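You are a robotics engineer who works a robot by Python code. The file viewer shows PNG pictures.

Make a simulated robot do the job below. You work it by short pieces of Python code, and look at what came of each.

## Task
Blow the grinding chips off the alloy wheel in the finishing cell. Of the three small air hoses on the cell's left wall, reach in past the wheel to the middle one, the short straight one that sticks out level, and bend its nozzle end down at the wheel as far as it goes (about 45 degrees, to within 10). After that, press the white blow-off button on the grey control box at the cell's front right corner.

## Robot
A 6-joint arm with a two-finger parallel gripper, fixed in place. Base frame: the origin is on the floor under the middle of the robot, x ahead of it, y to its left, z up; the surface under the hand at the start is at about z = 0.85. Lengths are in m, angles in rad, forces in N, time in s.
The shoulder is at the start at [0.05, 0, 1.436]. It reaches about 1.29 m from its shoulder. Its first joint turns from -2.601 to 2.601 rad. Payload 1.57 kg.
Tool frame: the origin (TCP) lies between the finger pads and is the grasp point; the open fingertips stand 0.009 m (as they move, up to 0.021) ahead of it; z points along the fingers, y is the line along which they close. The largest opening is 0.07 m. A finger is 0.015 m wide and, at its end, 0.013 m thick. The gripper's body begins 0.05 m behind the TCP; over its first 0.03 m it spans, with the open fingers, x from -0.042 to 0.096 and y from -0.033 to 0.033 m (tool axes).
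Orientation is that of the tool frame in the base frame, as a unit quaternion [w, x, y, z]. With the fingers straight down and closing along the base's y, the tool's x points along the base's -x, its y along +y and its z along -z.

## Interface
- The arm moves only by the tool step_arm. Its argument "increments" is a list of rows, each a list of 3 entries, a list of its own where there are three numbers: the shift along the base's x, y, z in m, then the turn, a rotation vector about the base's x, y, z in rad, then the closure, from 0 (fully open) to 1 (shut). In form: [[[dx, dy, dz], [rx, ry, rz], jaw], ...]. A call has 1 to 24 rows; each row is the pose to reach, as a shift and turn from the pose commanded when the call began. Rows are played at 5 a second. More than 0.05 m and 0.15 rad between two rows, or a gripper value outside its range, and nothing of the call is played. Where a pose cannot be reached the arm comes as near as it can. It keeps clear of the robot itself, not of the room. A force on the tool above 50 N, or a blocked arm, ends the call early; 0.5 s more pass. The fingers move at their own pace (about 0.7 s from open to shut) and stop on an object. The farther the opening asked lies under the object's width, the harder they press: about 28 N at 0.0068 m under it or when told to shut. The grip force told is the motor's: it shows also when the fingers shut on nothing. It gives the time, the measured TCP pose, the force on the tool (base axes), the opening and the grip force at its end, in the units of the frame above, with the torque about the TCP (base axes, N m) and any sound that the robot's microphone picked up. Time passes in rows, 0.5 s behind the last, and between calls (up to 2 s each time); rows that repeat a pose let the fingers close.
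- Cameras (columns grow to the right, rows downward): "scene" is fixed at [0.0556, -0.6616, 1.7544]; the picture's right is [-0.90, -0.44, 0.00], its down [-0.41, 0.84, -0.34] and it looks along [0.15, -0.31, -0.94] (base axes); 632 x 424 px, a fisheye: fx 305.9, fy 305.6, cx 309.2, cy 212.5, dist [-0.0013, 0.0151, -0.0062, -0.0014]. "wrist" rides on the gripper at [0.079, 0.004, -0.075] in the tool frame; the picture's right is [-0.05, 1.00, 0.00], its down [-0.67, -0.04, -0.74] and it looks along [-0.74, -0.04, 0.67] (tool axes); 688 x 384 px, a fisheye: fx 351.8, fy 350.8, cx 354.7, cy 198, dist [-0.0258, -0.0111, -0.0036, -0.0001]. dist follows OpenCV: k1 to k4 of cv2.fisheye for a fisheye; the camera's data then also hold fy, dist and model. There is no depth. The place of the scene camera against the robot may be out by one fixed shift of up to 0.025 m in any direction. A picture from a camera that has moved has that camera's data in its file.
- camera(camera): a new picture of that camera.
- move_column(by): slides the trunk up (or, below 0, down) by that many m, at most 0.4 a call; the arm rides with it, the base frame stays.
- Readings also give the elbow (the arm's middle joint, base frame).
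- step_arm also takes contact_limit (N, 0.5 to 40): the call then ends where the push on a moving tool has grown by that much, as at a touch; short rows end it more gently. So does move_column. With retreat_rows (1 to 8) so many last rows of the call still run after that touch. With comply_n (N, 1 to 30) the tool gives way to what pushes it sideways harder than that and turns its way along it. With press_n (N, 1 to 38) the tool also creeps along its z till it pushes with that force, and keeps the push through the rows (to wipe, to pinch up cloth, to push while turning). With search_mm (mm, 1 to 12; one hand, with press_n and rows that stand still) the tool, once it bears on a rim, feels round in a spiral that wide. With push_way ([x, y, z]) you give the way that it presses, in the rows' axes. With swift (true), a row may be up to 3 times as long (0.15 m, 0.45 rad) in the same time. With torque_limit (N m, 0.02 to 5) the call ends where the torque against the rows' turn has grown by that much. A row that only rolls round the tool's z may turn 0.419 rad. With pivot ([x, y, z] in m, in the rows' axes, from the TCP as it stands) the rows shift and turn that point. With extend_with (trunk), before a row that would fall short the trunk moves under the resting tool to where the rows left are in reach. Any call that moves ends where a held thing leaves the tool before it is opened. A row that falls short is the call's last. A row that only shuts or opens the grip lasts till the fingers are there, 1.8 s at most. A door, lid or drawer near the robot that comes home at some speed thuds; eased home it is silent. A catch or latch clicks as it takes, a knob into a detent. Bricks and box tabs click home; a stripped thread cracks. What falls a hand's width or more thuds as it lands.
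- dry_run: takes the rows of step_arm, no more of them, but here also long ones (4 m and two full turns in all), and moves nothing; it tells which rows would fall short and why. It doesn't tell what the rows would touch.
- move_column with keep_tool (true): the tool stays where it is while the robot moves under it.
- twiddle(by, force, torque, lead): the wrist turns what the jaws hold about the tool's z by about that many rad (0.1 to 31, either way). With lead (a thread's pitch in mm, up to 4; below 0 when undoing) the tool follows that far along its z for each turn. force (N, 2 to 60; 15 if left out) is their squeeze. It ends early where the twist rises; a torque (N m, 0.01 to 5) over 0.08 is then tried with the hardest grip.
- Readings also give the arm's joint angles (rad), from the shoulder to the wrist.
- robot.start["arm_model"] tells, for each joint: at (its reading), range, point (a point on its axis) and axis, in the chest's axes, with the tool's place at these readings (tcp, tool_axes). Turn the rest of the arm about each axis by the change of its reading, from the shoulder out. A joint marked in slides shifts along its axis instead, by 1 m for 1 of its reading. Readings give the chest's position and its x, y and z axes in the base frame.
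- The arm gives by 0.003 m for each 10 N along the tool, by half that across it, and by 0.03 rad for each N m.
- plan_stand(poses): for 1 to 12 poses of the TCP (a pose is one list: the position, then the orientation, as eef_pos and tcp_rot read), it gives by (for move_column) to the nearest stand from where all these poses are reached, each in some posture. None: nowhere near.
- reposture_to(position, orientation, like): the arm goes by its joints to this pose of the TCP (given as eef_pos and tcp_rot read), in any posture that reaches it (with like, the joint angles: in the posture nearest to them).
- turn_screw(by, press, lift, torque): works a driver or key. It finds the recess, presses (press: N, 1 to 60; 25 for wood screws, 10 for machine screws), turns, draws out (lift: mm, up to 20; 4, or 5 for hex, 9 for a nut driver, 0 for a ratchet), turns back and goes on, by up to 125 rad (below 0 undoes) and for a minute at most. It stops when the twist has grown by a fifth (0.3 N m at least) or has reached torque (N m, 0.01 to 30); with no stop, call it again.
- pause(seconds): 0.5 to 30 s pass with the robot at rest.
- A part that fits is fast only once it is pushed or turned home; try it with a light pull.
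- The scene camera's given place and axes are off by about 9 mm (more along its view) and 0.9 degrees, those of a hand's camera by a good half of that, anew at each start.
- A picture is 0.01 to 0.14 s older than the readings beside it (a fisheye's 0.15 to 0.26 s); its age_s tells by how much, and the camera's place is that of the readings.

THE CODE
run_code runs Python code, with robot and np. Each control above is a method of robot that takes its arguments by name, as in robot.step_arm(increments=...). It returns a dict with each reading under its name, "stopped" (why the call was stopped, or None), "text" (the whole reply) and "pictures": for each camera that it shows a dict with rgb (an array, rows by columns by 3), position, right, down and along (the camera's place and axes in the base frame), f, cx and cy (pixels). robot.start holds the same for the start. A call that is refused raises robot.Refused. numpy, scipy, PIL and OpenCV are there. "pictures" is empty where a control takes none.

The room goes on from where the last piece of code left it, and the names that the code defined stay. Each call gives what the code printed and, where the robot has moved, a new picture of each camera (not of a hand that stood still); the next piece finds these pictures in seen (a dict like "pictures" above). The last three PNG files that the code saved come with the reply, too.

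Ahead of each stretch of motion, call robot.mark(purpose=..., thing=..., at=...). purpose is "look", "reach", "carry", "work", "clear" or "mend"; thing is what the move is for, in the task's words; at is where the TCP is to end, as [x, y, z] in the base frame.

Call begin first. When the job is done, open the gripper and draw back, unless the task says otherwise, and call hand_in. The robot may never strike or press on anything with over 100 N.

Request:
begin()

```text
The code runs in /workdir/runs/start0.
clock: 0.0
eef_pos: [0.9287, 0.0884, 1.2493]
tcp_rot: [0.0, 0.0, 1.0, 0.0]
contact_force: [-0.4, 0.3, 0.2]
wrist_torque: [0.04, 0.0, -0.02]
width: 0.0695
gripper_force: 0.0
joint angles: [-0.099, 0.0, 0.18, 0.223, 0.0, -1.571, 0.099]
elbow: [0.8289, 0.0766, 1.4372]
trunk travel left (down, up): [-0.931, 0.039]
chest position: [-0.0006, -0.0009, 1.4351]
chest axes: [[1.0, 0.0, 0.0], [0.0, 1.0, 0.0], [0.0, 0.0, 1.0]]
at 0 s; pictures: scene, wrist
```

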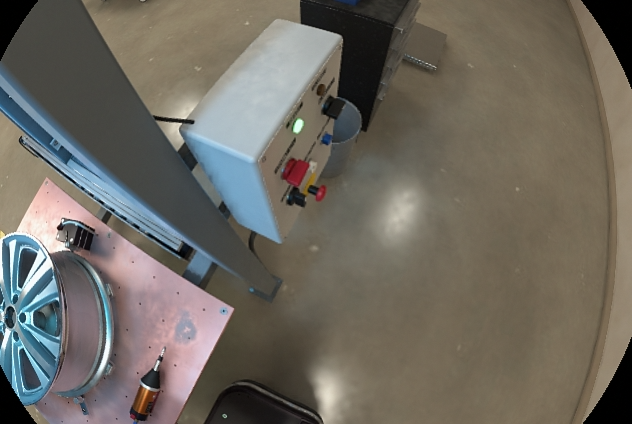

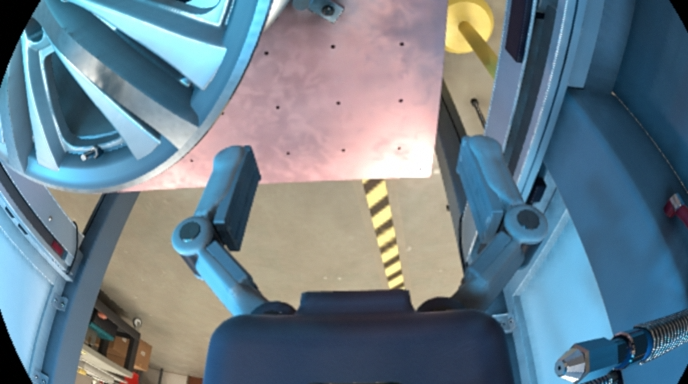

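```python
s=robot.start
for k,v in s.items():
    if k!='pictures': print(k,v)
for c,p in s['pictures'].items():
    print(c,{k:v for k,v in p.items() if k!='rgb'})
from PIL import Image
for c,p in s['pictures'].items():
    im=Image.fromarray(p['rgb']); im.resize((im.width*2,im.height*2),Image.LANCZOS).save(c+'0.png')
```

```text
stopped None
text clock: 0.0
eef_pos: [0.9287, 0.0884, 1.2493]
tcp_rot: [0.0, 0.0, 1.0, 0.0]
contact_force: [-0.4, 0.3, 0.2]
wrist_torque: [0.04, 0.0, -0.02]
width: 0.0695
gripper_force: 0.0
joint angles: [-0.099, 0.0, 0.18, 0.223, 0.0, -1.571, 0.099]
elbow: [0.8289, 0.0766, 1.4372]
trunk travel left (down, up): [-0.931, 0.039]
chest position: [-0.0006, -0.0009, 1.4351]
chest axes: [[1.0, 0.0, 0.0], [0.0, 1.0, 0.0], [0.0, 0.0, 1.0]]
clock 0.0
eef_pos [0.9287, 0.0884, 1.2493]
tcp_rot [0.0, 0.0, 1.0, 0.0]
contact_force [-0.4, 0.3, 0.2]
wrist_torque [0.04, 0.0, -0.02]
width 0.0695
gripper_force 0.0
joint angles [-0.099, 0.0, 0.18, 0.223, 0.0, -1.571, 0.099]
elbow [0.8289, 0.0766, 1.4372]
trunk travel left (down, up) [-0.931, 0.039]
chest position [-0.0006, -0.0009, 1.4351]
chest axes [[1.0, 0.0, 0.0], [0.0, 1.0, 0.0], [0.0, 0.0, 1.0]]
arm_model {'at': [-0.10001, 0.00017, 0.17994, 0.2227, -0.00017, -1.5708, 0.10001], 'range': [[-2.56563, 2.56563], [0.0, 0.0], [0.0, 0.31416], [0.0, 0.31416], [-2.86234, 2.86234], [-2.00713, 2.00713], [-3.00197, 3.00197]], 'point': [[0.05, 0.0, -0.1098], [0.05, 0.0, 0.0002], [0.5872, 0.0538, 0.0002], [0.8287, 0.0781, 0.0002], [0.8287, 0.0781, 0.0002], [0.9282, 0.088, 0.0002], [0.9282, 0.088, -0.0648]], 'axis': [[0.0, 0.0, -1.0], [0.0, 0.0, 0.0], [0.995, 0.0998, 0.0], [0.995, 0.0998, 0.0], [0.995, 0.0998, 0.0], [0.0998, -0.995, 0.0001], [0.0, -0.0001, -1.0]], 'slides': [False, False, True, True, False, False, False],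 'tcp': [0.9282, 0.088, -0.1859], 'tool_axes': [[-1.0, 0.0001, 0.0], [0.0001, 1.0, -0.0001], [0.0, -0.0001, -1.0]]}
scene {'position': array([ 0.0556, -0.6616,  1.7544]), 'right': array([-0.8983, -0.4394,  0.    ]), 'down': array([-0.4128,  0.844 , -0.3424]), 'along': array([ 0.1504, -0.3075, -0.9396]), 'f': 305.9, 'cx': 309.2, 'cy': 212.5, 'fy': 305.6, 'dist': array([-0.0013,  0.0151, -0.0062, -0.0014]), 'model': 'fisheye', 'age_s': 0.244}
wrist {'position': array([0.8496, 0.0918, 1.3235]), 'right': array([0.0535, 0.9986, 0.    ]), 'down': array([ 0.6662, -0.0357,  0.7449]), 'along': array([ 0.7438, -0.0399, -0.6672]), 'f': 351.8, 'cx': 354.7, 'cy': 198.0, 'fy': 350.8, 'dist': array([-0.0258, -0.0111, -0.0036, -0.0001]), 'model': 'fisheye', 'age_s': 0.186}
at 0 s; pictures: scene0.png, wrist0.png
```

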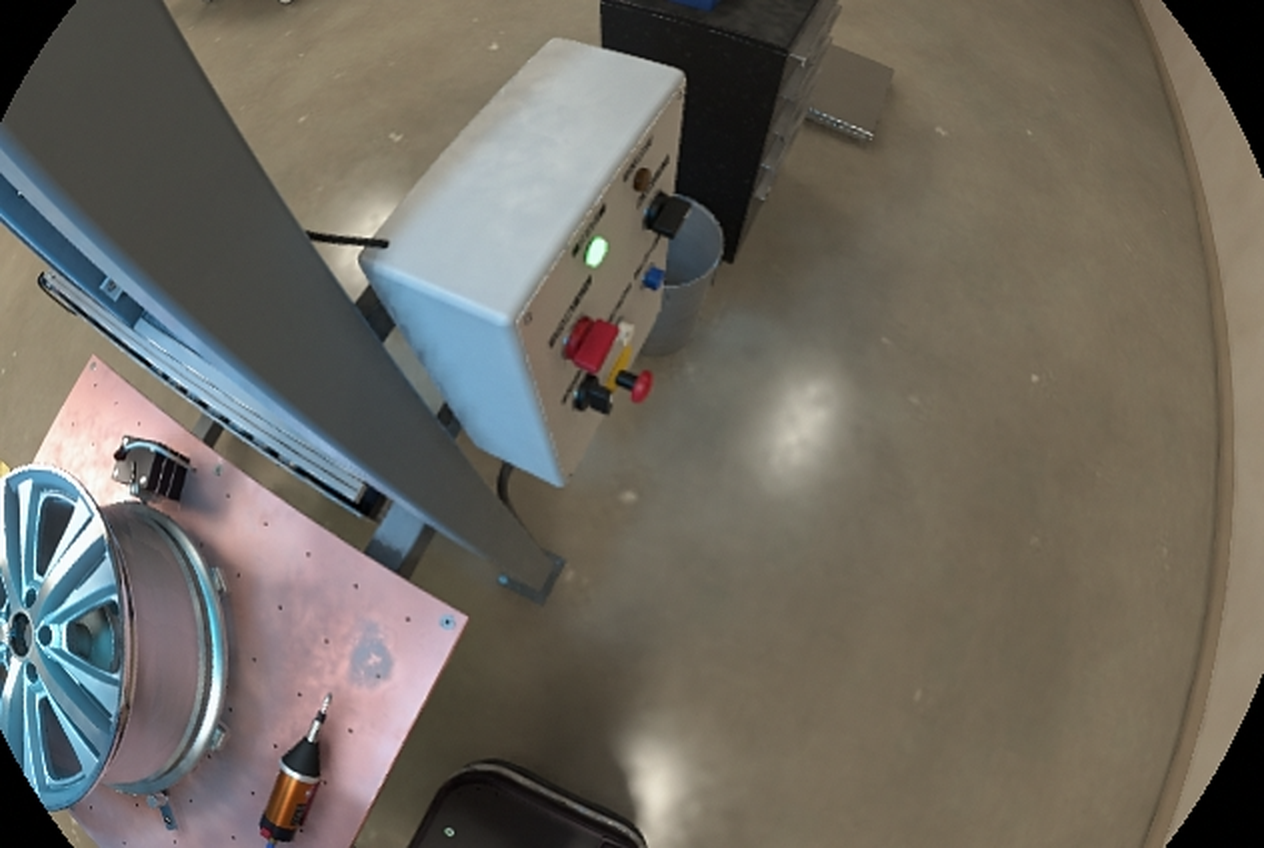

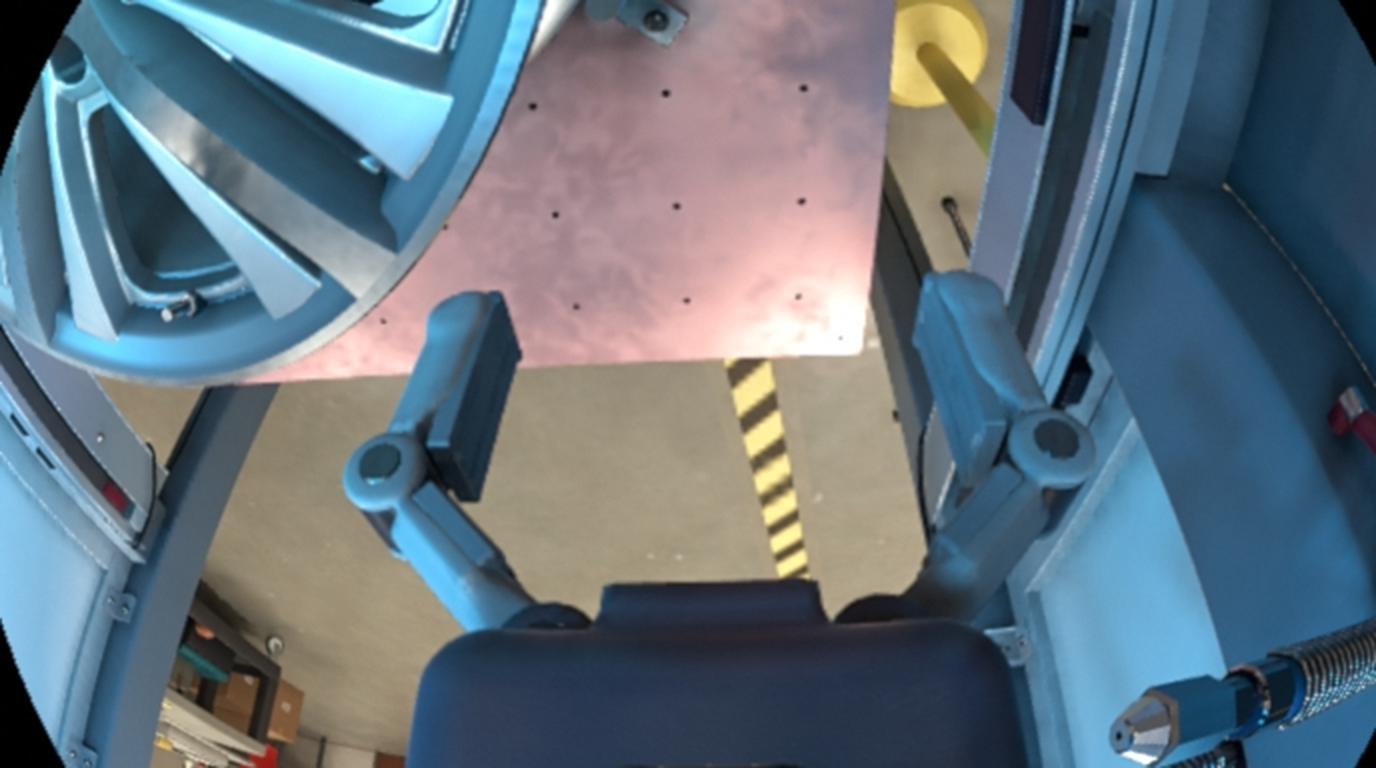

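```python
import cv2
from scipy.spatial.transform import Rotation as R
np.set_printoptions(precision=4,suppress=True)
def KD(p):
    return np.array([[p['f'],0,p['cx']],[0,p['fy'],p['cy']],[0,0,1.]]),np.array(p['dist'],float)
def Rc(p): return np.stack([p['right'],p['down'],p['along']],1)
def ray(p,u,v):
    x=(u-p['cx'])/p['f'];y=(v-p['cy'])/p['fy'];td=np.hypot(x,y);k=p['dist'];t=td
    for i in range(30):
        f=t*(1+k[0]*t**2+k[1]*t**4+k[2]*t**6+k[3]*t**8)-td
        df=1+3*k[0]*t**2+5*k[1]*t**4+7*k[2]*t**6+9*k[3]*t**8
        t-=f/df
    d=np.array([x/td*np.sin(t),y/td*np.sin(t),np.cos(t)]) if td>0 else np.array([0,0,1.])
    d=Rc(p)@d
    return d/np.linalg.norm(d)
def proj(p,P):
    P=np.asarray(P,float);d=(P-p['position'])@Rc(p)
    r=np.hypot(d[...,0],d[...,1]);t=np.arctan2(r,d[...,2]);k=p['dist']
    td=t*(1+k[0]*t**2+k[1]*t**4+k[2]*t**6+k[3]*t**8)
    r=np.maximum(r,1e-9)
    return np.stack([p['cx']+p['f']*td*d[...,0]/r,p['cy']+p['fy']*td*d[...,1]/r],-1)
def onplane(p,u,v,ax,val):
    d=ray(p,u,v);o=np.array(p['position']);return o+d*(val-o[ax])/d[ax]
def view(p,look,fov=70,W=1100,H=800,up=(0,0,1),name='v.png'):
    a=np.array(look,float);a/=np.linalg.norm(a);r=np.cross(a,up);r/=np.linalg.norm(r);d=np.cross(a,r)
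    f=W/2/np.tan(np.radians(fov/2))
    U,V=np.meshgrid(np.arange(W)-W/2,np.arange(H)-H/2)
    D=a+U[...,None]/f*r+V[...,None]/f*d
    uv=proj(p,p['position']+D).astype(np.float32)
    im=cv2.remap(p['rgb'],uv[...,0],uv[...,1],cv2.INTER_CUBIC)
    Image.fromarray(im).save(name)
def crop(p,u0,v0,u1,v1,s=6,name='c.png',pts=(),grid=10):
    from PIL import ImageDraw
    im=Image.fromarray(p['rgb']).crop((u0,v0,u1,v1)).resize(((u1-u0)*s,(v1-v0)*s),Image.BICUBIC)
    dr=ImageDraw.Draw(im)
    for u in range((u0//grid+1)*grid,u1,grid):
        x=(u-u0+.5)*s;dr.line([x,0,x,8],fill='yellow');dr.text((x-8,9),str(u),fill='yellow')
    for v in range((v0//grid+1)*grid,v1,grid):
        y=(v-v0+.5)*s;dr.line([0,y,8,y],fill='yellow');dr.text((10,y-5),str(v),fill='yellow')
    for (u,v) in pts:
        x=(u-u0+.5)*s;y=(v-v0+.5)*s;dr.ellipse([x-3,y-3,x+3,y+3],outline='red')
    im.save(name)
def tri(obs):
    A=np.zeros((3,3));b=np.zeros(3)
    for p,u,v in obs:
        d=ray(p,u,v);M=np.eye(3)-np.outer(d,d);A+=M;b+=M@p['position']
    X=np.linalg.solve(A,b)
    return X,[np.round(proj(p,X)-[u,v],1) for p,u,v in obs]
W0=s['pictures']['wrist'];S0=s['pictures']['scene']
view(W0,[1,0.2,-0.45],fov=120,W=1300,H=900,name='a.png')
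crop(W0,520,280,688,384,7,'b.png')
crop(S0,240,50,370,250,6,'c.png')
for uv in [(560,368),(600,355),(630,345),(687,322),(672,207)]:
    print(uv,ray(W0,*uv))
print('table corners',onplane(W0,431,177,2,.85),onplane(S0,234,309,2,.85),onplane(S0,47,178,2,.85))
for uv in [(266,53),(333,46),(402,44),(278,107),(338,103),(401,100),(288,153),(343,150),(399,148)]: print(onplane(W0,*uv,2,.85))
```

```text
(560, 368) [ 0.8582  0.4927 -0.1443]
(600, 355) [ 0.7949  0.5909 -0.1376]
(630, 345) [ 0.7396  0.661  -0.1269]
(687, 322) [ 0.6112  0.7853 -0.0987]
(672, 207) [ 0.5008  0.7777 -0.38  ]
table corners [1.3247 0.2133 0.85  ] [ 0.2667 -0.5858  0.85  ] [ 1.3285 -0.5892  0.85  ]
[ 1.0511 -0.0494  0.85  ]
[1.0502 0.05   0.85  ]
[1.0509 0.1486 0.85  ]
[ 1.15   -0.0485  0.85  ]
[1.1504 0.0492 0.85  ]
[1.1491 0.149  0.85  ]
[ 1.2499 -0.0495  0.85  ]
[1.2495 0.0497 0.85  ]
[1.2495 0.1484 0.85  ]
at 0 s; pictures: a.png, b.png, c.png
```

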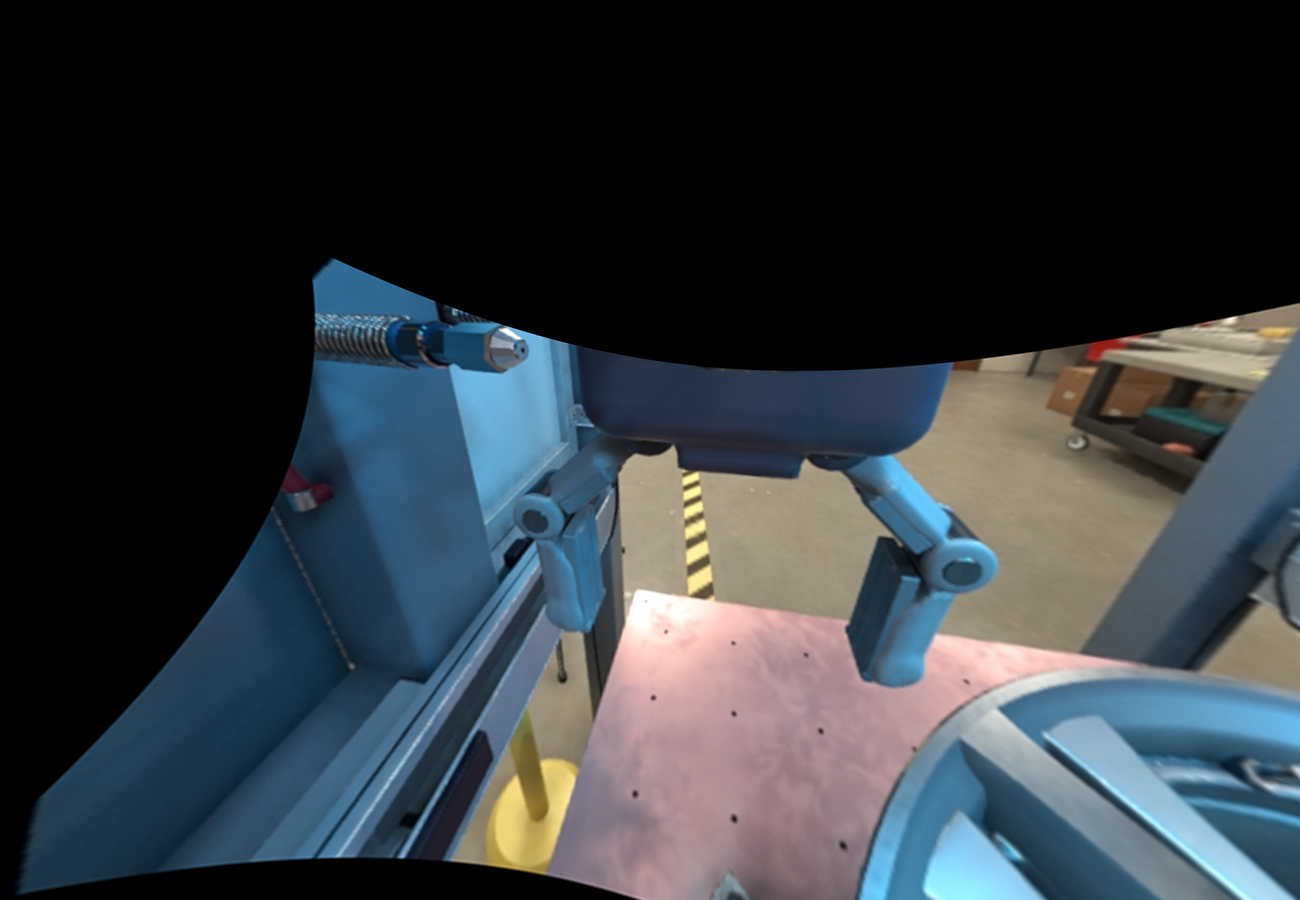

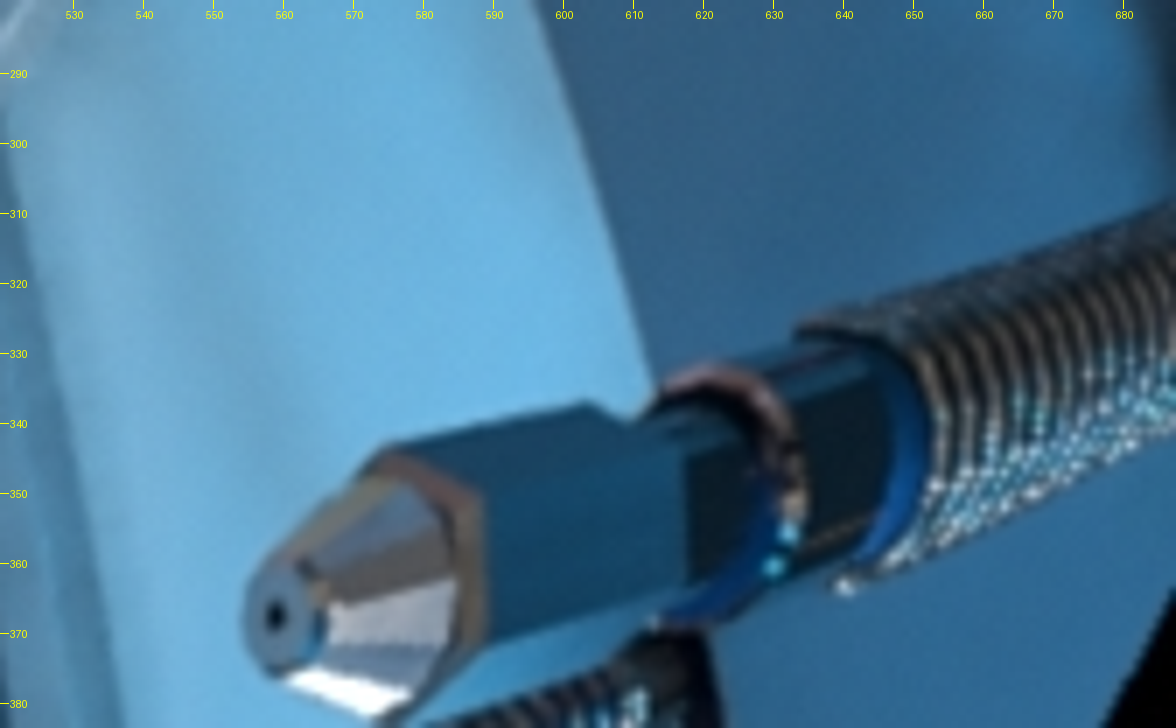

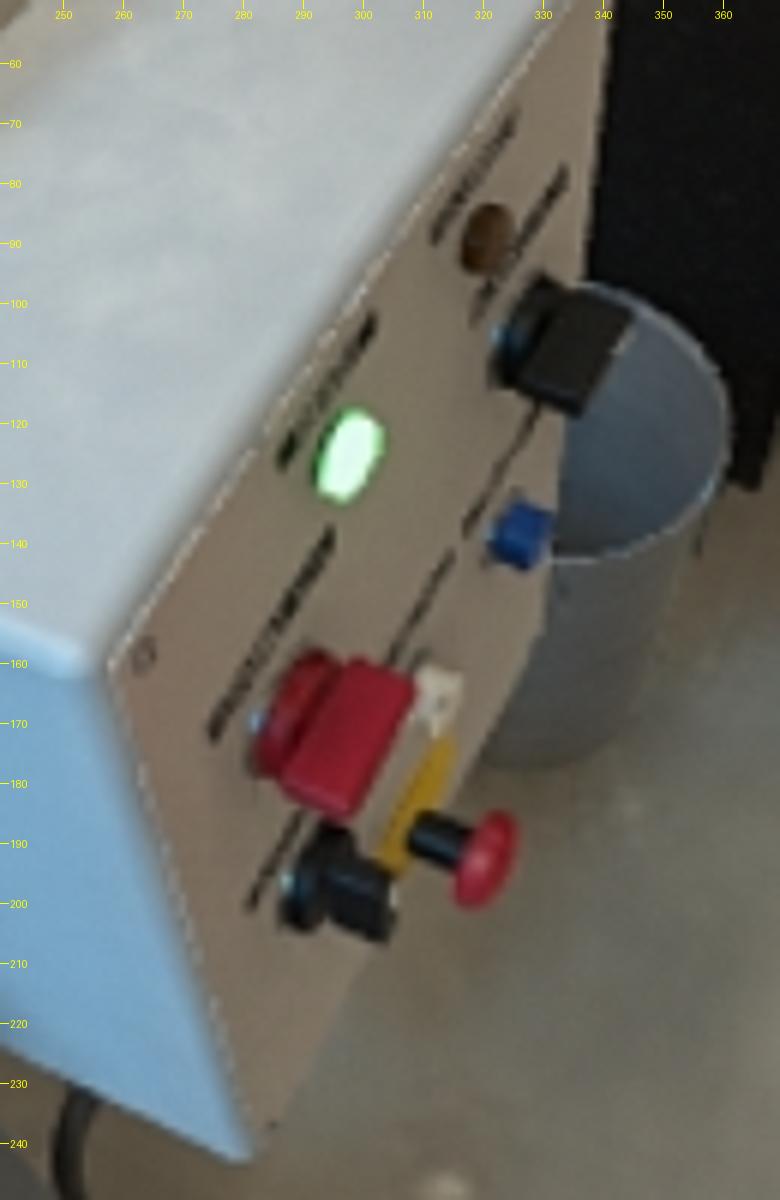

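```python
print('post foot',[onplane(S0,*uv,2,0) for uv in [(250,291),(271,302),(282,281)]])
for z in (1.05,1.08,1.11):
    for p,uvs in ((W0,[(272,0),(255,55),(225,108),(180,158),(100,191),(40,182),(2,162)]),(S0,[(20,233),(45,248),(60,290),(64,340),(52,385),(30,404),(5,237)])):
        P=np.array([onplane(p,*uv,2,z)[:2] for uv in uvs])
        A=np.c_[2*P,np.ones(len(P))];c=np.linalg.lstsq(A,(P**2).sum(1),rcond=None)[0]
        print(z,c[:2],np.sqrt(c[2]+c[0]**2+c[1]**2))
def q2R(q): return R.from_quat([q[1],q[2],q[3],q[0]])
def R2q(r):
    q=r.as_quat();return [q[3],q[0],q[1],q[2]]
cmdP=np.array(s['eef_pos']);cmdR=q2R(s['tcp_rot']);R0=cmdR
def rows_to(P,Rt,j0,j1=None,n=None,vs=0.035,vr=0.13):
    j1=j0 if j1 is None else j1
    d=np.array(P)-cmdP;rv=(Rt*cmdR.inv()).as_rotvec()
    if n is None: n=int(max(2,np.ceil(1.25*max(np.linalg.norm(d)/vs,np.linalg.norm(rv)/vr))))
    w=np.minimum(1,np.minimum(np.arange(n)+.7,n-np.arange(n)-.3)/max(1,n*.2));t=np.cumsum(w)/w.sum()
    return [[(d*a).tolist(),(rv*a).tolist(),float(np.clip(j0+(j1-j0)*a,0,1))] for a in t]
def play(rows,**k):
    global cmdP,cmdR,last
    r=robot.step_arm(increments=rows,**k);last=r
    if r['stopped'] is None and not k:
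        cmdP=cmdP+np.array(rows[-1][0]);cmdR=R.from_rotvec(rows[-1][1])*cmdR
    else:
        cmdP=np.array(r['eef_pos']);cmdR=q2R(r['tcp_rot'])
    print(r['text']);return r
RA=R.from_euler('x',45,degrees=True)*R.from_euler('z',90,degrees=True)*R0
print(RA.as_matrix())
rows=rows_to([0.98,0.07,1.31],RA,0,0.0)
print(len(rows));print(robot.dry_run(increments=rows)['text'])
```

```text
post foot [array([ 0.4312, -0.6528,  0.    ]), array([ 0.2933, -0.6529,  0.    ]), array([ 0.2926, -0.7904,  0.    ])]
1.05 [ 0.777  -0.2878] 0.3434837120747046
1.05 [ 0.8924 -0.1302] 0.29223569362500657
1.08 [ 0.7849 -0.2461] 0.30580725371184897
1.08 [ 0.8568 -0.1528] 0.27978953972274706
1.11 [ 0.7929 -0.2045] 0.2681307953489936
1.11 [ 0.8211 -0.1754] 0.2673433858204905
[[-0.     -1.      0.    ]
 [-0.7071  0.      0.7071]
 [-0.7071  0.     -0.7071]]
17
would fall short: row 2, 3, 4, 5, 6, 7, 8, 9, 10, 11, 12, 13, 14, 15, 16, 17 (row 2: the arm can't take that pose from this posture; short by 0.004 m and 0.052 rad; no clear posture reaches the last pose from here; it does with the tool turned by [0.0, -0.192, -0.192] rad about the base axes; with extend_with the robot looks for a place from which the rows are in reach)
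at 0 s; pictures: scene, wrist
```

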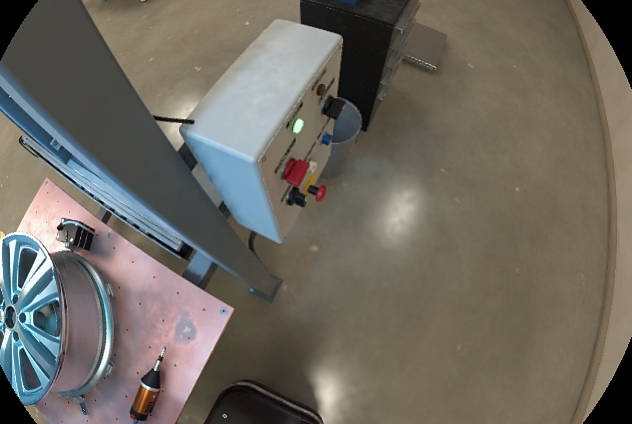

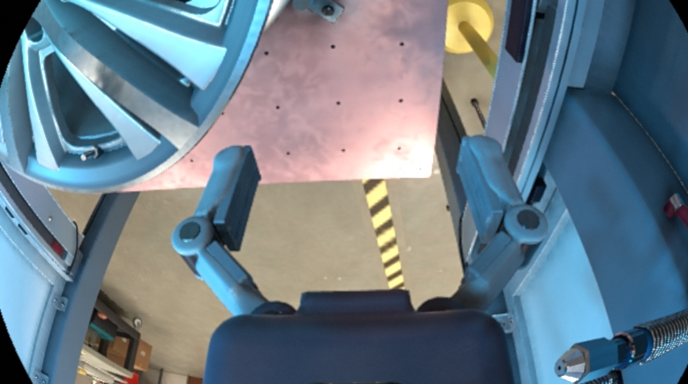

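```python
for dz in (0.01,0.03,-0.005,-0.01,-0.03,-0.06,-0.15):
    print(dz,robot.dry_run(increments=[[[0,0,dz],[0,0,0],0]])['text'])
L=0.1861
def rows_w(P,Rt,j0,j1=None,n=None,vs=0.035,vr=0.13):
    # wrist point goes straight
    j1=j0 if j1 is None else j1
    w0=cmdP-L*cmdR.apply([0,0,1]);w1=np.array(P)-L*Rt.apply([0,0,1])
    rv=(Rt*cmdR.inv()).as_rotvec()
    if n is None: n=int(max(2,np.ceil(1.25*max(np.linalg.norm(np.array(P)-cmdP)/vs,np.linalg.norm(rv)/vr))))
    w=np.minimum(1,np.minimum(np.arange(n)+.7,n-np.arange(n)-.3)/max(1,n*.2));t=np.cumsum(w)/w.sum()
    out=[]
    for a in t:
        Ra=R.from_rotvec(rv*a)*cmdR
        out.append([(w0+(w1-w0)*a+L*Ra.apply([0,0,1])-cmdP).tolist(),(rv*a).tolist(),float(np.clip(j0+(j1-j0)*a,0,1))])
    return out
zw=cmdP[2]+L
rows=rows_w([0.98,0.07,zw-L*.7071],RA,0)
print(robot.dry_run(increments=rows))
```

```text
0.01 would fall short: row 1 (row 1: the arm can't take that pose from this posture; short by 0.01 m and 0.0 rad; no clear posture reaches the last pose from here; with extend_with the robot looks for a place from which the rows are in reach)
0.03 would fall short: row 1 (row 1: the arm can't take that pose from this posture; short by 0.03 m and 0.0 rad; no clear posture reaches the last pose from here; with extend_with the robot looks for a place from which the rows are in reach)
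-0.005 would fall short: row 1 (row 1: the arm can't take that pose from this posture; short by 0.005 m and 0.0 rad; no clear posture reaches the last pose from here; with extend_with the robot looks for a place from which the rows are in reach)
-0.01 would fall short: row 1 (row 1: the arm can't take that pose from this posture; short by 0.01 m and 0.0 rad; no clear posture reaches the last pose from here; with extend_with the robot looks for a place from which the rows are in reach)
-0.03 would fall short: row 1 (row 1: the arm can't take that pose from this posture; short by 0.03 m and 0.0 rad; no clear posture reaches the last pose from here; with extend_with the robot looks for a place from which the rows are in reach)
-0.06 would fall short: row 1 (row 1: the arm can't take that pose from this posture; short by 0.06 m and 0.0 rad; no clear posture reaches the last pose from here; with extend_with the robot looks for a place from which the rows are in reach)
-0.15 would fall short: row 1 (row 1: the arm can't take that pose from this posture; short by 0.149 m and 0.0 rad; the last pose is in reach with the trunk moved by -0.15 m; with extend_with the robot looks for a place from which the rows are in reach)
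{'stopped': None, 'text': 'every row is in reach', 'every row is in reach': '', 'pictures': {}}
at 0 s; pictures: scene, wrist
```

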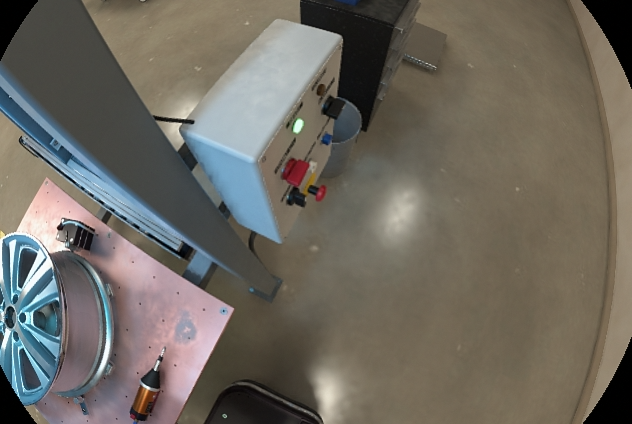

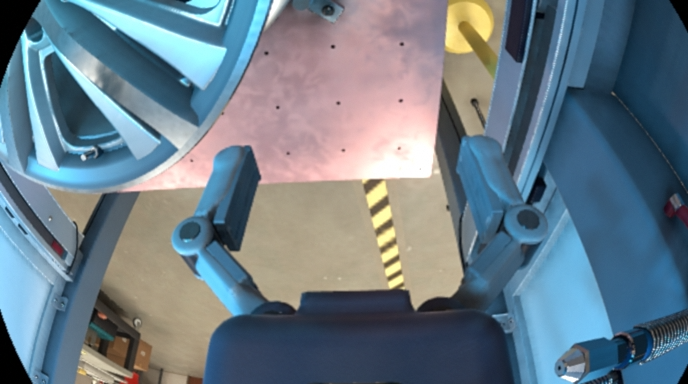

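```python
P=[0.98,0.07,zw-L*.7071]
robot.mark(purpose='reach',thing='middle air hose',at=P)
r=play(rows_w(P,RA,0))
```

```text
clock: 3.9
eef_pos: [0.979, 0.0704, 1.3045]
tcp_rot: [-0.272, 0.654, -0.652, -0.27]
contact_force: [-0.7, -0.5, -0.1]
wrist_torque: [0.0, 0.01, -0.04]
width: 0.0695
gripper_force: 0.1
joint angles: [0.066, 0.0, 0.206, 0.244, 0.784, -1.616, -1.621]
elbow: [0.8791, -0.0544, 1.4364]
joints allow a turn about the tool's z of: [4.538, -1.396]
trunk travel left (down, up): [-0.931, 0.039]
chest position: [-0.0006, -0.0009, 1.4352]
chest axes: [[1.0, 0.0, 0.0], [0.0, 1.0, 0.0], [0.0, 0.0, 1.0]]
at 4 s; pictures: scene, wrist
```

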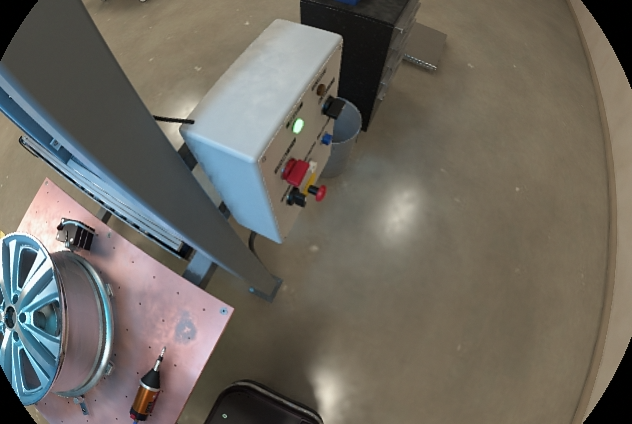

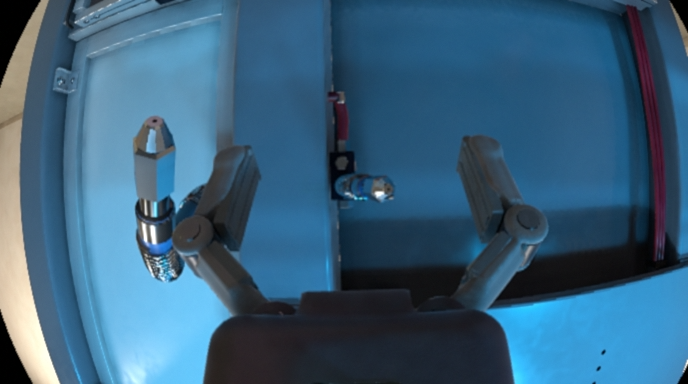

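```python
W1=seen['wrist'];print({k:v for k,v in W1.items() if k!='rgb'})
view(W1,[0,1,0],fov=115,W=1400,H=900,name='a.png')
crop(W1,310,80,420,220,7,'b.png')
crop(W0,620,160,688,260,8,'c.png')
print(tri([(W0,559,367.5),(W1,386,188)]))
```

```text
{'position': array([ 0.9746, -0.0391,  1.3009]), 'right': array([-0.9988,  0.0361,  0.0339]), 'down': array([ 0.0318, -0.0565,  0.9979]), 'along': array([0.038 , 0.9978, 0.0553]), 'f': 351.8, 'cx': 354.7, 'cy': 198.0, 'fy': 350.8, 'dist': array([-0.0258, -0.0111, -0.0036, -0.0001]), 'model': 'fisheye', 'age_s': 0.204}
(array([0.9642, 0.157 , 1.3054]), [array([0.3, 3.6]), array([ 0.3, -2.5])])
at 4 s; pictures: a.png, b.png, c.png
```

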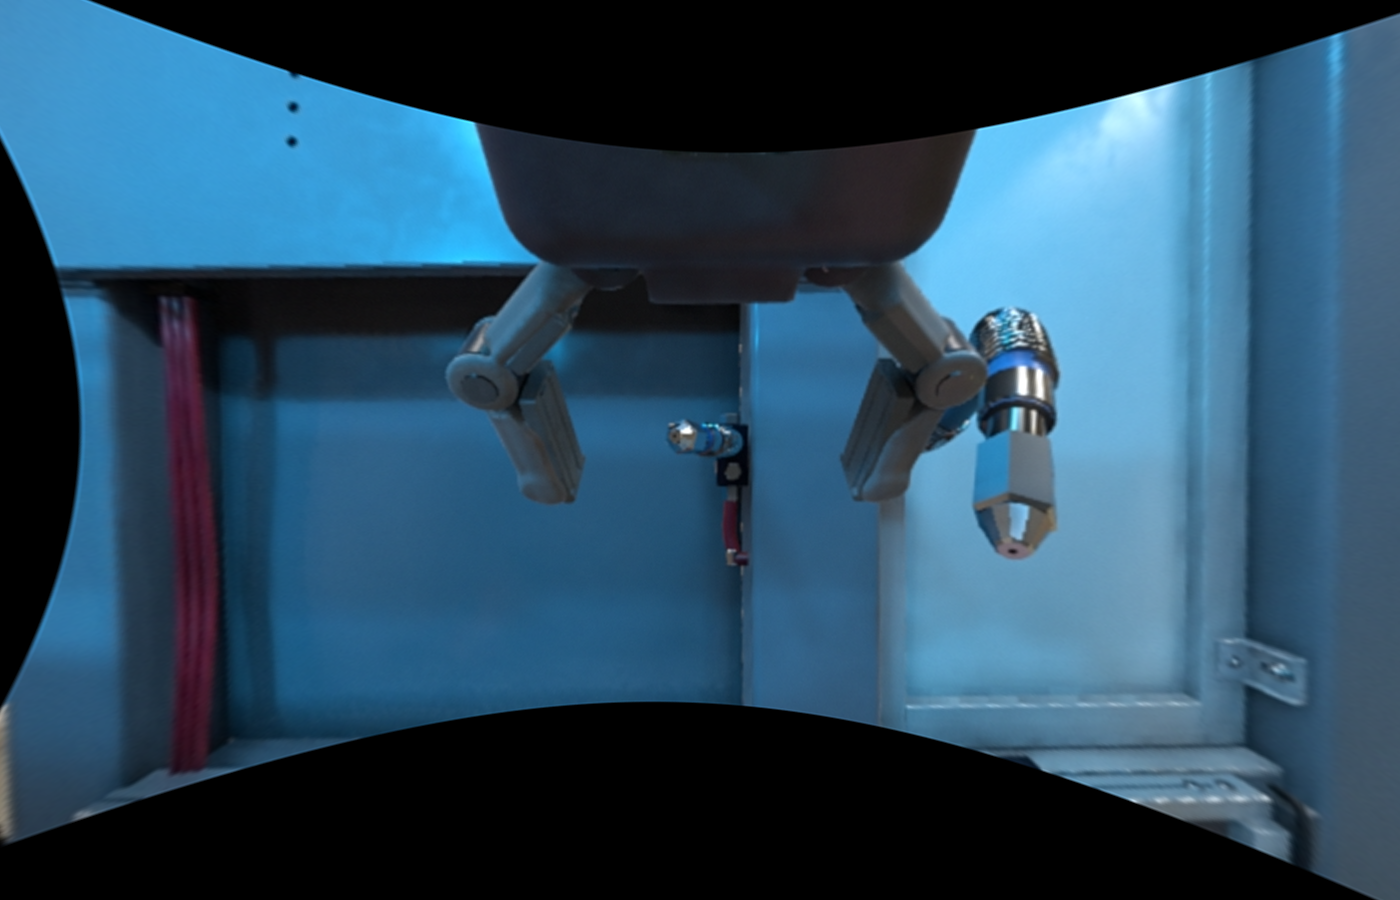

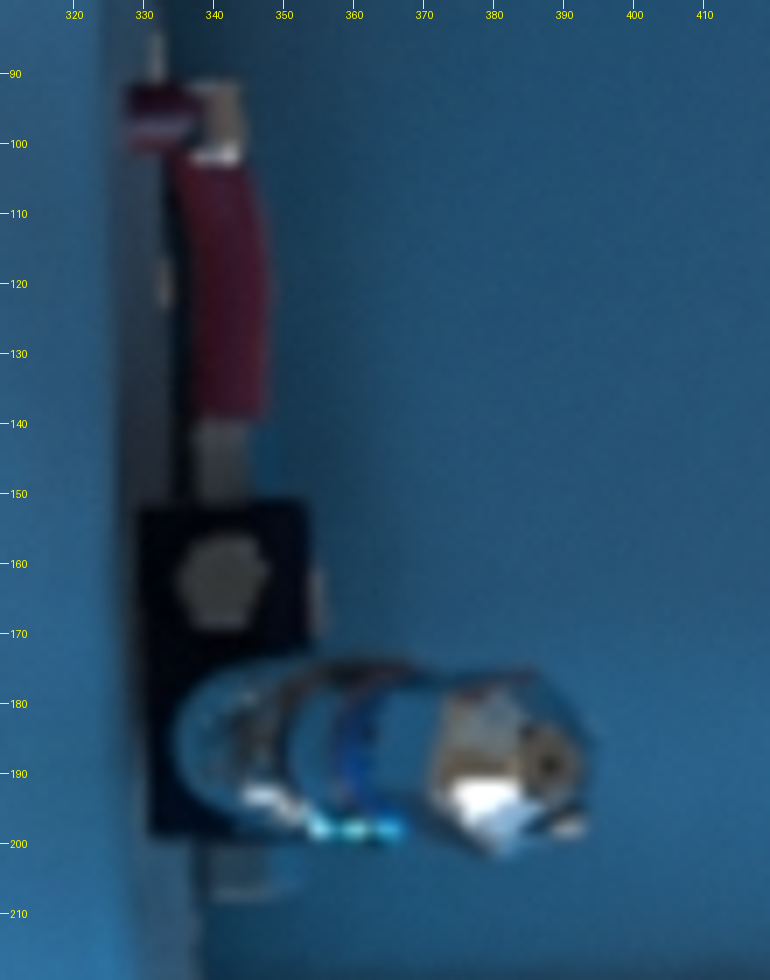

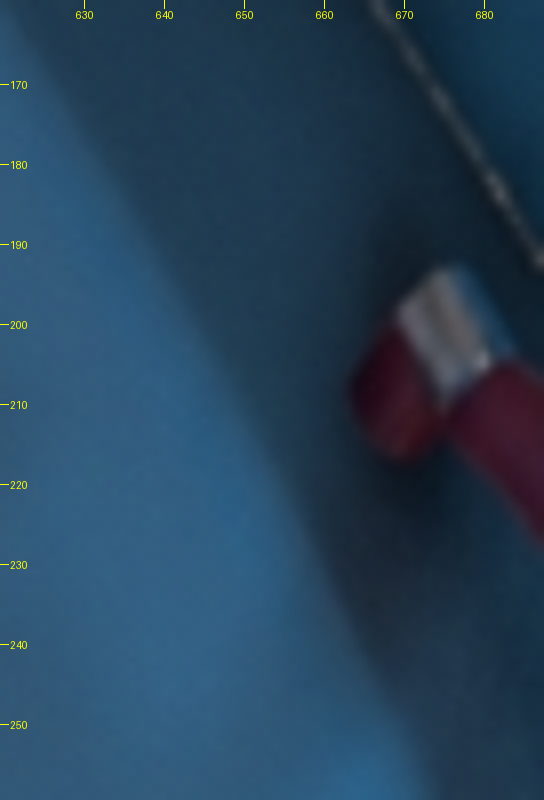

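```python
print('tip',tri([(W0,558.7,367.5),(W1,388,189)]))
print('elbow',tri([(W0,676,201),(W1,341,97)]))
print('hex front',tri([(W0,576,363),(W1,382.5,188.5)]))
print('braid start',tri([(W0,640,344.5),(W1,362,186.5)]))
print('col corner low',tri([(W0,612,93),(W1,330,10)]))
for y in (0.26,0.28,0.30,0.32): print(y,onplane(W1,343,186,1,y),onplane(W1,330,152,1,y),onplane(W1,354,151,1,y))
for uv in [(157,121),(154,160),(154,197),(160,270),(190,205)]: print(uv,ray(W1,*uv))
a=ray(W1,134,165);b=ray(W1,175,165);ang=np.arccos(a@b);print(ang,0.014/ang,W1['position']+ray(W1,154,165)*0.014/ang)
crop(W1,110,90,280,300,5,'b.png')
view(W0,[.75,.62,-0.16],fov=50,W=1400,H=700,name='a.png')
```

```text
tip (array([0.9631, 0.1562, 1.3057]), [array([0.3, 4.2]), array([ 0.4, -2.8])])
elbow (array([0.9985, 0.3325, 1.209 ]), [array([1.2, 3.9]), array([ 1.1, -2.7])])
hex front (array([0.9657, 0.1657, 1.3055]), [array([0.4, 4.4]), array([ 0.4, -3. ])])
braid start (array([0.9784, 0.2133, 1.3049]), [array([0.4, 3.7]), array([ 0.4, -2.6])])
col corner low (array([0.9994, 0.3416, 1.0845]), [array([ 5.2, 16.4]), array([  9.3, -10.1])])
0.26 [0.9956 0.26   1.3069] [1.0058 0.26   1.2773] [0.9852 0.26   1.2773]
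0.28 [0.997  0.28   1.3073] [1.0079 0.28   1.2758] [0.9859 0.28   1.2757]
0.3 [0.9984 0.3    1.3077] [1.0099 0.3    1.2742] [0.9866 0.3    1.2741]
0.32 [0.9998 0.32   1.3081] [1.012  0.32   1.2726] [0.9874 0.32   1.2726]
(157, 121) [ 0.5576  0.8102 -0.1808]
(154, 160) [ 0.5716  0.817  -0.0754]
(154, 197) [0.5759 0.8171 0.0252]
(160, 270) [0.5638 0.7953 0.2228]
(190, 205) [0.4878 0.8714 0.0532]
0.1203965231497845 0.11628242771249046 [1.0412 0.056  1.2937]
at 4 s; pictures: b.png, a.png
```

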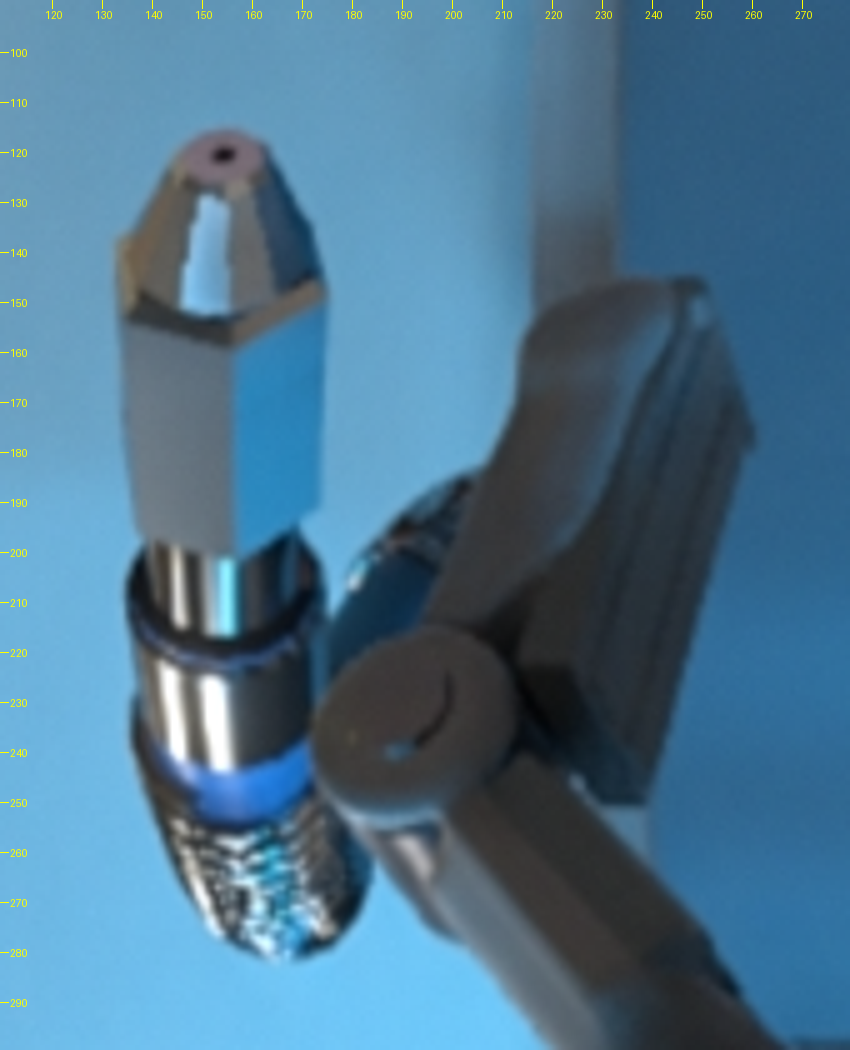

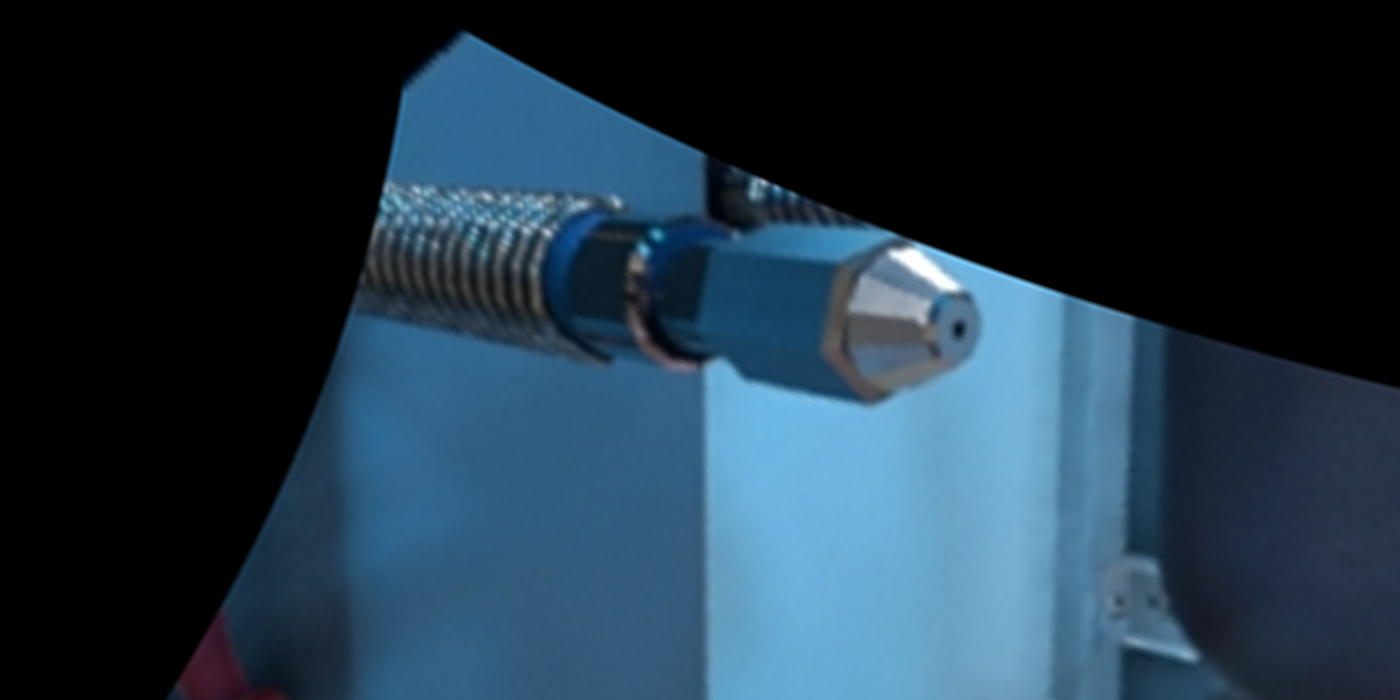

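```python
T0=np.array([0.9631,0.1562,1.3055]);psi=np.radians(15)
inw=np.array([np.sin(psi),np.cos(psi),0]);lat=np.array([np.cos(psi),-np.sin(psi),0])
def Rh(phi,ps=15): return R.from_euler('z',-ps,degrees=True)*R.from_euler('x',90-phi,degrees=True)*R.from_euler('z',90,degrees=True)*R0
def pose(u,w,phi,ps=15):
    P=T0+u*inw+w*lat;P[2]=zw-L*np.sin(np.radians(phi));return P,Rh(phi,ps)
def row(P,Rt,j): return [(P-cmdP).tolist(),(Rt*cmdR.inv()).as_rotvec().tolist(),float(np.clip(j,0,1))]
def sm(t): t=np.clip(t,0,1);return t*t*(3-2*t)
u0=(cmdP-T0)@inw;w0=(cmdP-T0)@lat;print(u0,w0)
phi1=29.5
u1=0.022-0.021*np.cos(np.radians(phi1))+0.0075*np.sin(np.radians(phi1))
rows=[];n=12
for i in range(1,n+1):
    t=i/n;a=sm(t/0.7);b=sm((t-0.1)/0.9)
    P,Rt=pose(u0+(u1-u0)*b,w0*(1-a),45+(phi1-45)*a,15*a);rows.append(row(P,Rt,t/0.5));print(P)
d=robot.dry_run(increments=rows)['text'];print(d)
if d.startswith('every'):
    robot.mark(purpose='reach',thing='nozzle end of the middle air hose',at=P.tolist())
    r=play(rows)
```

```text
-0.07888876436388507 0.03863434815212256
[0.9785 0.0704 1.3052]
[0.975  0.0727 1.309 ]
[0.9708 0.0791 1.3146]
[0.9664 0.0885 1.3213]
[0.9624 0.1001 1.3285]
[0.9594 0.1128 1.3352]
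[0.9579 0.1256 1.3405]
[0.9583 0.1375 1.3435]
[0.9608 0.1476 1.3438]
[0.963  0.1558 1.3438]
[0.9645 0.1614 1.3438]
[0.965  0.1634 1.3438]
every row is in reach
clock: 6.7
eef_pos: [0.9638, 0.163, 1.3438]
tcp_rot: [0.4, -0.526, 0.686, 0.306]
contact_force: [0.0, 1.2, -0.6]
wrist_torque: [-0.01, -0.02, -0.02]
width: 0.0
gripper_force: 22.8
joint angles: [-0.007, 0.0, 0.176, 0.215, 1.038, -1.337, -1.436]
elbow: [0.8233, 0.0079, 1.4378]
joints allow a turn about the tool's z of: [4.363, -1.571]
trunk travel left (down, up): [-0.931, 0.039]
chest position: [-0.0007, -0.0008, 1.4353]
chest axes: [[1.0, 0.0, 0.0001], [0.0, 1.0, -0.0001], [-0.0001, 0.0001, 1.0]]
at 7 s; pictures: scene, wrist
```

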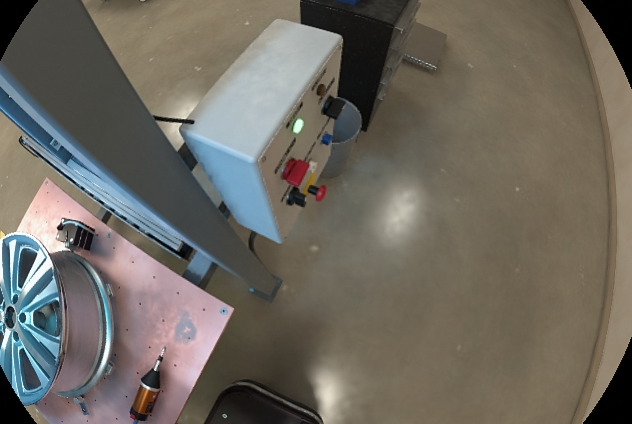

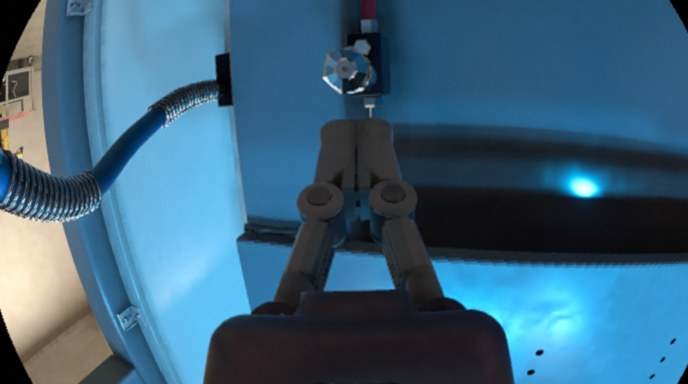

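```python
W2=seen['wrist'];r2=r
crop(W2,300,0,420,150,7,'b.png',pts=[proj(W2,T0),proj(W2,np.array(r['eef_pos'])+q2R(r['tcp_rot']).apply([0.0075,0,0.021])),proj(W2,np.array(r['eef_pos'])+q2R(r['tcp_rot']).apply([0.0075,0,0.011]))])
view(W2,inw+[0,0,.2],fov=115,W=1400,H=900,name='a.png')
print({k:v for k,v in W2.items() if k!='rgb'})
```

```text
{'position': array([0.9336, 0.0628, 1.312 ]), 'right': array([-0.9579,  0.2835,  0.0441]), 'down': array([-0.05  , -0.3164,  0.9473]), 'along': array([0.2826, 0.9053, 0.3173]), 'f': 351.8, 'cx': 354.7, 'cy': 198.0, 'fy': 350.8, 'dist': array([-0.0258, -0.0111, -0.0036, -0.0001]), 'model': 'fisheye', 'age_s': 0.216}
at 7 s; pictures: b.png, a.png
```

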